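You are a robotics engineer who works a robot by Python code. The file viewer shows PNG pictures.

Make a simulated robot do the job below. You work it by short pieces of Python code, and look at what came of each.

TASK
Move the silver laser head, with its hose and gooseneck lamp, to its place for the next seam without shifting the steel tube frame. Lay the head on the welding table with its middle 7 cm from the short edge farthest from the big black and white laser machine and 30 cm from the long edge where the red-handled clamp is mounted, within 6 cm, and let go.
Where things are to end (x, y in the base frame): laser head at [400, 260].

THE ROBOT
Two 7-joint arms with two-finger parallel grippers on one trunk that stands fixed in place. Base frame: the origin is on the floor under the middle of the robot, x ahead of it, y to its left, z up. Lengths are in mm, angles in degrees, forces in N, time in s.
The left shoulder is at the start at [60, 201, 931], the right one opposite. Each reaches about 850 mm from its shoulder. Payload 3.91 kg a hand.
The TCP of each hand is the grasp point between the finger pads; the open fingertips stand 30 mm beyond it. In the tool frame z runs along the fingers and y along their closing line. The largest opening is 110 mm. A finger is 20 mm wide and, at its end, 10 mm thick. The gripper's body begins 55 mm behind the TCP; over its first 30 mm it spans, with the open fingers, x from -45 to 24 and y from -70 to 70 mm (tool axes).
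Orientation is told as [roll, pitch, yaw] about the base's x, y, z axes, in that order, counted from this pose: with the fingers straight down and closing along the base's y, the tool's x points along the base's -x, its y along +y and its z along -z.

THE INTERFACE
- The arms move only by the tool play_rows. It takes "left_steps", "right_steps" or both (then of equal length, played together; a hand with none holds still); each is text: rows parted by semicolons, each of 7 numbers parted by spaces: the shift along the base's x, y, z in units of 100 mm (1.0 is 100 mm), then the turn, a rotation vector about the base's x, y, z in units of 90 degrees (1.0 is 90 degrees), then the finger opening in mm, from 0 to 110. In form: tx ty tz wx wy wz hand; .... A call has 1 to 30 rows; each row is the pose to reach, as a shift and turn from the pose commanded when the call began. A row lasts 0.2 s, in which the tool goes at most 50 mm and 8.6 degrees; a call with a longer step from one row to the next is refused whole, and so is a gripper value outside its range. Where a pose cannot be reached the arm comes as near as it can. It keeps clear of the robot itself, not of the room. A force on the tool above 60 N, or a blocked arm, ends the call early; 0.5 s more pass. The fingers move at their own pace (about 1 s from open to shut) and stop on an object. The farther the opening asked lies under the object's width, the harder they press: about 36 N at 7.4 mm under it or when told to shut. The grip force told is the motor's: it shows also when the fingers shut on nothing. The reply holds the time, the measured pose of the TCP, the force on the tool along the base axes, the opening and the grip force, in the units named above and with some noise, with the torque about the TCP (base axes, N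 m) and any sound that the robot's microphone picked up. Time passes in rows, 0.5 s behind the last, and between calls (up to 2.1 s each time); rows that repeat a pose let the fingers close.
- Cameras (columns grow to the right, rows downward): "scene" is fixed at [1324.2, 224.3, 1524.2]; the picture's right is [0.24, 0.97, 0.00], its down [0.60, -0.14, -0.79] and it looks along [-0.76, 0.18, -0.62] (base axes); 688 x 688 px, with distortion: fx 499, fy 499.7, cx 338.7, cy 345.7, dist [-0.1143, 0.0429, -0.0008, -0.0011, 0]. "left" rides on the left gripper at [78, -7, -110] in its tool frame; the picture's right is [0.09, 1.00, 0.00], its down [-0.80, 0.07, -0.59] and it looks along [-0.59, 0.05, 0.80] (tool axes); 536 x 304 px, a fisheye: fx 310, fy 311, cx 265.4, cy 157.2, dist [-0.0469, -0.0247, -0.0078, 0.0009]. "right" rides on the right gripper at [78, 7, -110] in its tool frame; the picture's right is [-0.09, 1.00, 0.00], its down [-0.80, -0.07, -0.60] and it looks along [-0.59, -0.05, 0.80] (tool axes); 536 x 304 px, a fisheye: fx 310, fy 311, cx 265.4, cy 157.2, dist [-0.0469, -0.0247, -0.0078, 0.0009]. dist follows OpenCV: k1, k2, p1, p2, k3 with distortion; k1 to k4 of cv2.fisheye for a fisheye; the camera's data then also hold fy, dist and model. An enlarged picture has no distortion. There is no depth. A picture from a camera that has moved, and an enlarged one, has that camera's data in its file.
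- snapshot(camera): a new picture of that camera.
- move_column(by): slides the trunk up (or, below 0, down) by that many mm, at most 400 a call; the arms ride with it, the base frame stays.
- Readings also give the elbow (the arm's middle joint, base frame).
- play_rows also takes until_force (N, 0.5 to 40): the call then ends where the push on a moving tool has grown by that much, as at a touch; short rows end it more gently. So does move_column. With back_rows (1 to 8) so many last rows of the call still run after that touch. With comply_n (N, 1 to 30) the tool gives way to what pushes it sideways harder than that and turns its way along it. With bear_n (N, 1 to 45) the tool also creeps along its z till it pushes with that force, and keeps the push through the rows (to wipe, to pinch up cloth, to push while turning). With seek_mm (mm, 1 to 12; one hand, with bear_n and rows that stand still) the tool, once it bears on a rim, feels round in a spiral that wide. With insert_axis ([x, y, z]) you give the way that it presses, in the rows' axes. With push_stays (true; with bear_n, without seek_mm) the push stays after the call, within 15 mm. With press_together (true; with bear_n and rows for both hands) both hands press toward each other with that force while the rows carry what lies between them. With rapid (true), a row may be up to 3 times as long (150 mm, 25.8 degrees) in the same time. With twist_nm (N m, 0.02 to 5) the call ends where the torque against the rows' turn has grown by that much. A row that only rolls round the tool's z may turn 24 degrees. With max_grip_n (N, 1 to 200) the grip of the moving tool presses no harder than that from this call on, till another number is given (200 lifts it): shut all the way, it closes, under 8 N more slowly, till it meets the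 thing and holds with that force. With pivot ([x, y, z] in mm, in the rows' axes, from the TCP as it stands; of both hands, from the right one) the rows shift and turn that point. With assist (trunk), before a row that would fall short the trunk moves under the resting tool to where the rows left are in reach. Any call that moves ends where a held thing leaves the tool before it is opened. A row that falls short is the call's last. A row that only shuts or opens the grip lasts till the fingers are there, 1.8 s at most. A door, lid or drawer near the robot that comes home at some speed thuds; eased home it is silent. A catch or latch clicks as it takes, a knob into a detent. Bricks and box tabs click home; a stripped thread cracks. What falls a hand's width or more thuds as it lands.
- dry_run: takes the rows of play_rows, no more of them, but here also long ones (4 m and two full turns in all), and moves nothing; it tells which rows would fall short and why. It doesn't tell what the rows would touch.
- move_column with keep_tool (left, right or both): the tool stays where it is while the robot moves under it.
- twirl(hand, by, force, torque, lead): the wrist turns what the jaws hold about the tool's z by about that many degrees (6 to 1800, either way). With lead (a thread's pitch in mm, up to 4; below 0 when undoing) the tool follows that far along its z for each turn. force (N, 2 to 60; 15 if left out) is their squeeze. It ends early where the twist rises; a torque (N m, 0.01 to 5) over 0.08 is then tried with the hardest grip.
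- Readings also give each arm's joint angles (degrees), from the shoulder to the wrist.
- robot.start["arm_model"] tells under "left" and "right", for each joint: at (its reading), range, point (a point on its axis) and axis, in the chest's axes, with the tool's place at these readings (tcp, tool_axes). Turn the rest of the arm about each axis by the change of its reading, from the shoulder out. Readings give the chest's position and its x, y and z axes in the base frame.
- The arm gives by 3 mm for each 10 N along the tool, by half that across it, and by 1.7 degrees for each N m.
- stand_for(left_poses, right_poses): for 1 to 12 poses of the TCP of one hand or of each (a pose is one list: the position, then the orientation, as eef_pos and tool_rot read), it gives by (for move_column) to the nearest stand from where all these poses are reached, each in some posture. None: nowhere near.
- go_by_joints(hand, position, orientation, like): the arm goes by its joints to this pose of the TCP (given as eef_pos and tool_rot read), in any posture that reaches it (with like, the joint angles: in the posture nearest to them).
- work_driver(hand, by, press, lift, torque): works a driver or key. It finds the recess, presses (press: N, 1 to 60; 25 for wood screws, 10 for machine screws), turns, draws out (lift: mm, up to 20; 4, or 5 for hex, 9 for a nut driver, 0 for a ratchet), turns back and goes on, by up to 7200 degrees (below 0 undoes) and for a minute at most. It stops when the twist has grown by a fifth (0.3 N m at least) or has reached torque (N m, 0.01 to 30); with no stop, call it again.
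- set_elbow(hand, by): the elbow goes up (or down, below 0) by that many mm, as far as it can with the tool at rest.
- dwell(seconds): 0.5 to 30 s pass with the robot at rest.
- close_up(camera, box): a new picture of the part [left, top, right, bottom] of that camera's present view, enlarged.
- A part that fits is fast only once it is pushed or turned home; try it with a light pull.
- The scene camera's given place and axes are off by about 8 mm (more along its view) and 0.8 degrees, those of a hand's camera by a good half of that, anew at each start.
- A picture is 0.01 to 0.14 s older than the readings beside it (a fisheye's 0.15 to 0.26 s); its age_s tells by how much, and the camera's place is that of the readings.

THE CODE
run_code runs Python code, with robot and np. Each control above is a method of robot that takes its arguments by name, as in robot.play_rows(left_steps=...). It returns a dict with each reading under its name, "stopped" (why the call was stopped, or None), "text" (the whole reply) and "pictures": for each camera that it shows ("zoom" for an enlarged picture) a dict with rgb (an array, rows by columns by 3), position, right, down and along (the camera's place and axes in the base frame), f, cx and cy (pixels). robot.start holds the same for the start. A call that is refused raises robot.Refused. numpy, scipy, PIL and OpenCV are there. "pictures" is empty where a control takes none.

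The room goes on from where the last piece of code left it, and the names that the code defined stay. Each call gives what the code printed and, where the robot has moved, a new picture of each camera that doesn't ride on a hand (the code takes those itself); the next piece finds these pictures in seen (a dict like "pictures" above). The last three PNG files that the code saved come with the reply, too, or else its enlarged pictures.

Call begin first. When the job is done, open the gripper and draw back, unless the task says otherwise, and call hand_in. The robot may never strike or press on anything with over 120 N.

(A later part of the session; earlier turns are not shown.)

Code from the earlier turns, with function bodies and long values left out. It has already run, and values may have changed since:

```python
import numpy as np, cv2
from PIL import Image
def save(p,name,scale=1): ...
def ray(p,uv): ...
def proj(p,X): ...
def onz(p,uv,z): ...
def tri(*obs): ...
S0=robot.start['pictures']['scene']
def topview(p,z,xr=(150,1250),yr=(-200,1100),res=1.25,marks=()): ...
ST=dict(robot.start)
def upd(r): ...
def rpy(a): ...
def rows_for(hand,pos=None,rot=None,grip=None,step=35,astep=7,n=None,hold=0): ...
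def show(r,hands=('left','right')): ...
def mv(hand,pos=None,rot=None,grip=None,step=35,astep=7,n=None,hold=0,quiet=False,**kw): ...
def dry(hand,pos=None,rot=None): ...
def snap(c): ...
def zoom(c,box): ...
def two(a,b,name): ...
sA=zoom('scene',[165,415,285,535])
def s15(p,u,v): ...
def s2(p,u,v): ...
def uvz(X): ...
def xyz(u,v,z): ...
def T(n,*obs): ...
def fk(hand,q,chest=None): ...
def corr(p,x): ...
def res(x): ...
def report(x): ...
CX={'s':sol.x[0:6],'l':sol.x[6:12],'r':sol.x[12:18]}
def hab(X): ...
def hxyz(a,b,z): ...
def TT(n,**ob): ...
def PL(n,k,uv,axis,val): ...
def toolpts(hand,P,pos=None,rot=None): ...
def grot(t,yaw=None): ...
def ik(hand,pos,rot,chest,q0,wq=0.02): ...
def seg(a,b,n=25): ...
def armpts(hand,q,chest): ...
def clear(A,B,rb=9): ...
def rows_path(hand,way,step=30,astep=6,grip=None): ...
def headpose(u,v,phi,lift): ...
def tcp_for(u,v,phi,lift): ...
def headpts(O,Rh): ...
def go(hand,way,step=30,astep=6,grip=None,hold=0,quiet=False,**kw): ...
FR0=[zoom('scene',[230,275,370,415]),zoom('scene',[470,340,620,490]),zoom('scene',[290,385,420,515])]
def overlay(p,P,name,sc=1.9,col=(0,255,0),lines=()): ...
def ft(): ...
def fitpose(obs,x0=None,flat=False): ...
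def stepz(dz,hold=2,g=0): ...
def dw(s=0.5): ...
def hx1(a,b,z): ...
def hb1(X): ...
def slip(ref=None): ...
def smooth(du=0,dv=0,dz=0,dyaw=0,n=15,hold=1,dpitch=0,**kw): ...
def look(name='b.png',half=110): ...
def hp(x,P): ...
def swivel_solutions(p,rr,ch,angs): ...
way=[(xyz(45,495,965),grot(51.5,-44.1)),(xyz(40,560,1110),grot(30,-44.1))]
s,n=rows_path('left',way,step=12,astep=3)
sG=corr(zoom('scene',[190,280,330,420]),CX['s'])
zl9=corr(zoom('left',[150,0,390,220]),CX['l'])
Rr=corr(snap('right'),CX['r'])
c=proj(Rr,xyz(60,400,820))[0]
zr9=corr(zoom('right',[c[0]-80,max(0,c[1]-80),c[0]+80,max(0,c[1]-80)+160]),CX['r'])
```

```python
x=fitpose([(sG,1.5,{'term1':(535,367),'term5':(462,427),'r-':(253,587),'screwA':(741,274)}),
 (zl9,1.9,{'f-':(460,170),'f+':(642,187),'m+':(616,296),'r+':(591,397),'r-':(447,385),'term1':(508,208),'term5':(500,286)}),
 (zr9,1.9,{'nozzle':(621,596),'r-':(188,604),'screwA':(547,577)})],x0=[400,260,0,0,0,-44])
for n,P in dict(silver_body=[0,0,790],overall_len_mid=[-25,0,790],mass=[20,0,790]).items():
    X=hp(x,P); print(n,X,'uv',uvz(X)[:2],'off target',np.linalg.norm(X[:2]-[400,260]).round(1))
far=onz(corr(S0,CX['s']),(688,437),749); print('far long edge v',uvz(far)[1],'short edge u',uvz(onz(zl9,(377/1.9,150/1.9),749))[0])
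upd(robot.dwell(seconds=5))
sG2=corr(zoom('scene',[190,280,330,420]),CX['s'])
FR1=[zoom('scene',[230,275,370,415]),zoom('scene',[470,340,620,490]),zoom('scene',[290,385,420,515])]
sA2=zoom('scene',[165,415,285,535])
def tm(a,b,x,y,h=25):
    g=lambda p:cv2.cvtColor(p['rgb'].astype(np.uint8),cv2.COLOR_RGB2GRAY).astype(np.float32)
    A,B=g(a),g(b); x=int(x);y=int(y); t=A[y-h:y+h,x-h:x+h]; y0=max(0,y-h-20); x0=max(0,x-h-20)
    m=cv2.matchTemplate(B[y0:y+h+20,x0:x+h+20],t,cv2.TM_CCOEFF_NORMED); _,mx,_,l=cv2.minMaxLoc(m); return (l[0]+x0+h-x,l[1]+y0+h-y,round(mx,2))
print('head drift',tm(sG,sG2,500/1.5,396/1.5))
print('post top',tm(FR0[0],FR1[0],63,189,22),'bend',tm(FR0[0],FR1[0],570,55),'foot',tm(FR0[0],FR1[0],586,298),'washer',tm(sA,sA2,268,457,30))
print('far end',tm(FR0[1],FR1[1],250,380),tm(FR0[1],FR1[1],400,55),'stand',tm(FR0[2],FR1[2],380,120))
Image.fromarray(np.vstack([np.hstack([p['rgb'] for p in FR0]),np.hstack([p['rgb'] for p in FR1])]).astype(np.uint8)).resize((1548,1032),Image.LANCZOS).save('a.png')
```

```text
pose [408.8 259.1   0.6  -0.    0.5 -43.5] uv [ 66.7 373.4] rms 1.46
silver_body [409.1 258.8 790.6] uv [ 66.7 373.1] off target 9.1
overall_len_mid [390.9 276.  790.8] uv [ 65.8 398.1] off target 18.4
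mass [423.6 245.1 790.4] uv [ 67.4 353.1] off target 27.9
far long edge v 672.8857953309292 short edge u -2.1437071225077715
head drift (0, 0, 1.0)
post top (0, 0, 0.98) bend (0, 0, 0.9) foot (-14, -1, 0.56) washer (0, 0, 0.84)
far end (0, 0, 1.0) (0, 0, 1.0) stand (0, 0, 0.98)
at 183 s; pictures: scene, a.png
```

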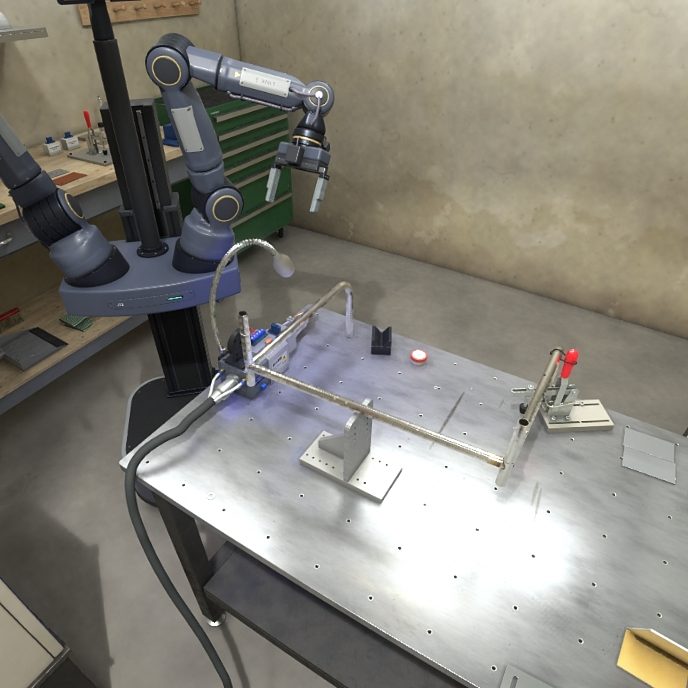

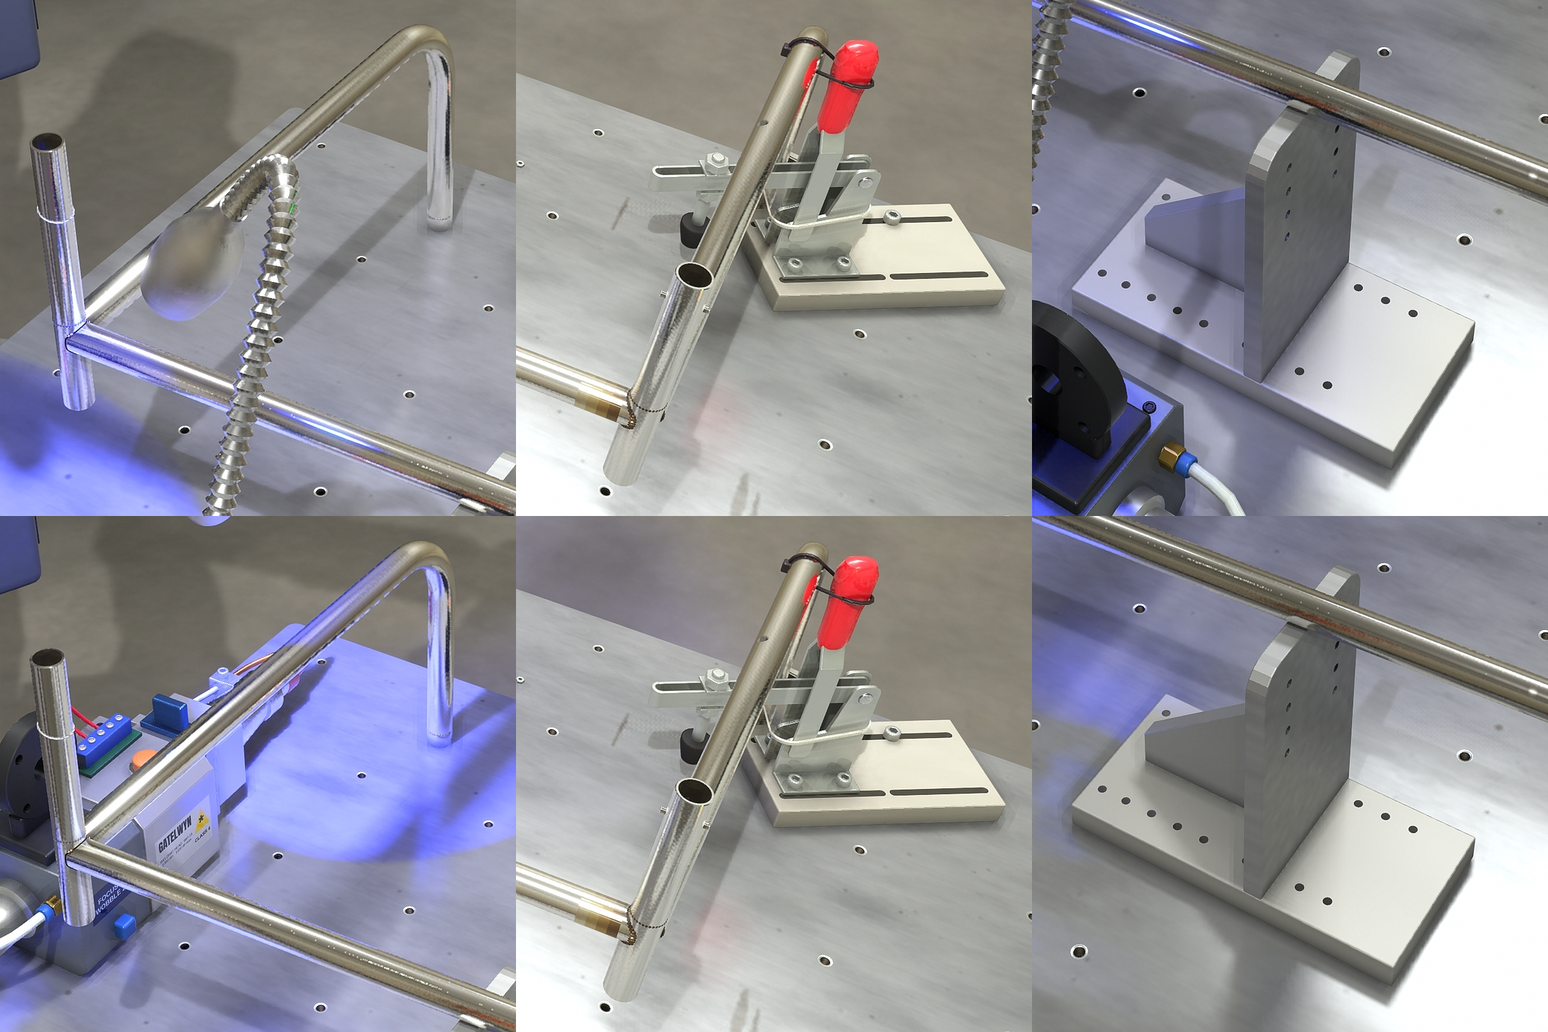

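Request:
hand_in()

```text
Handed in.
```

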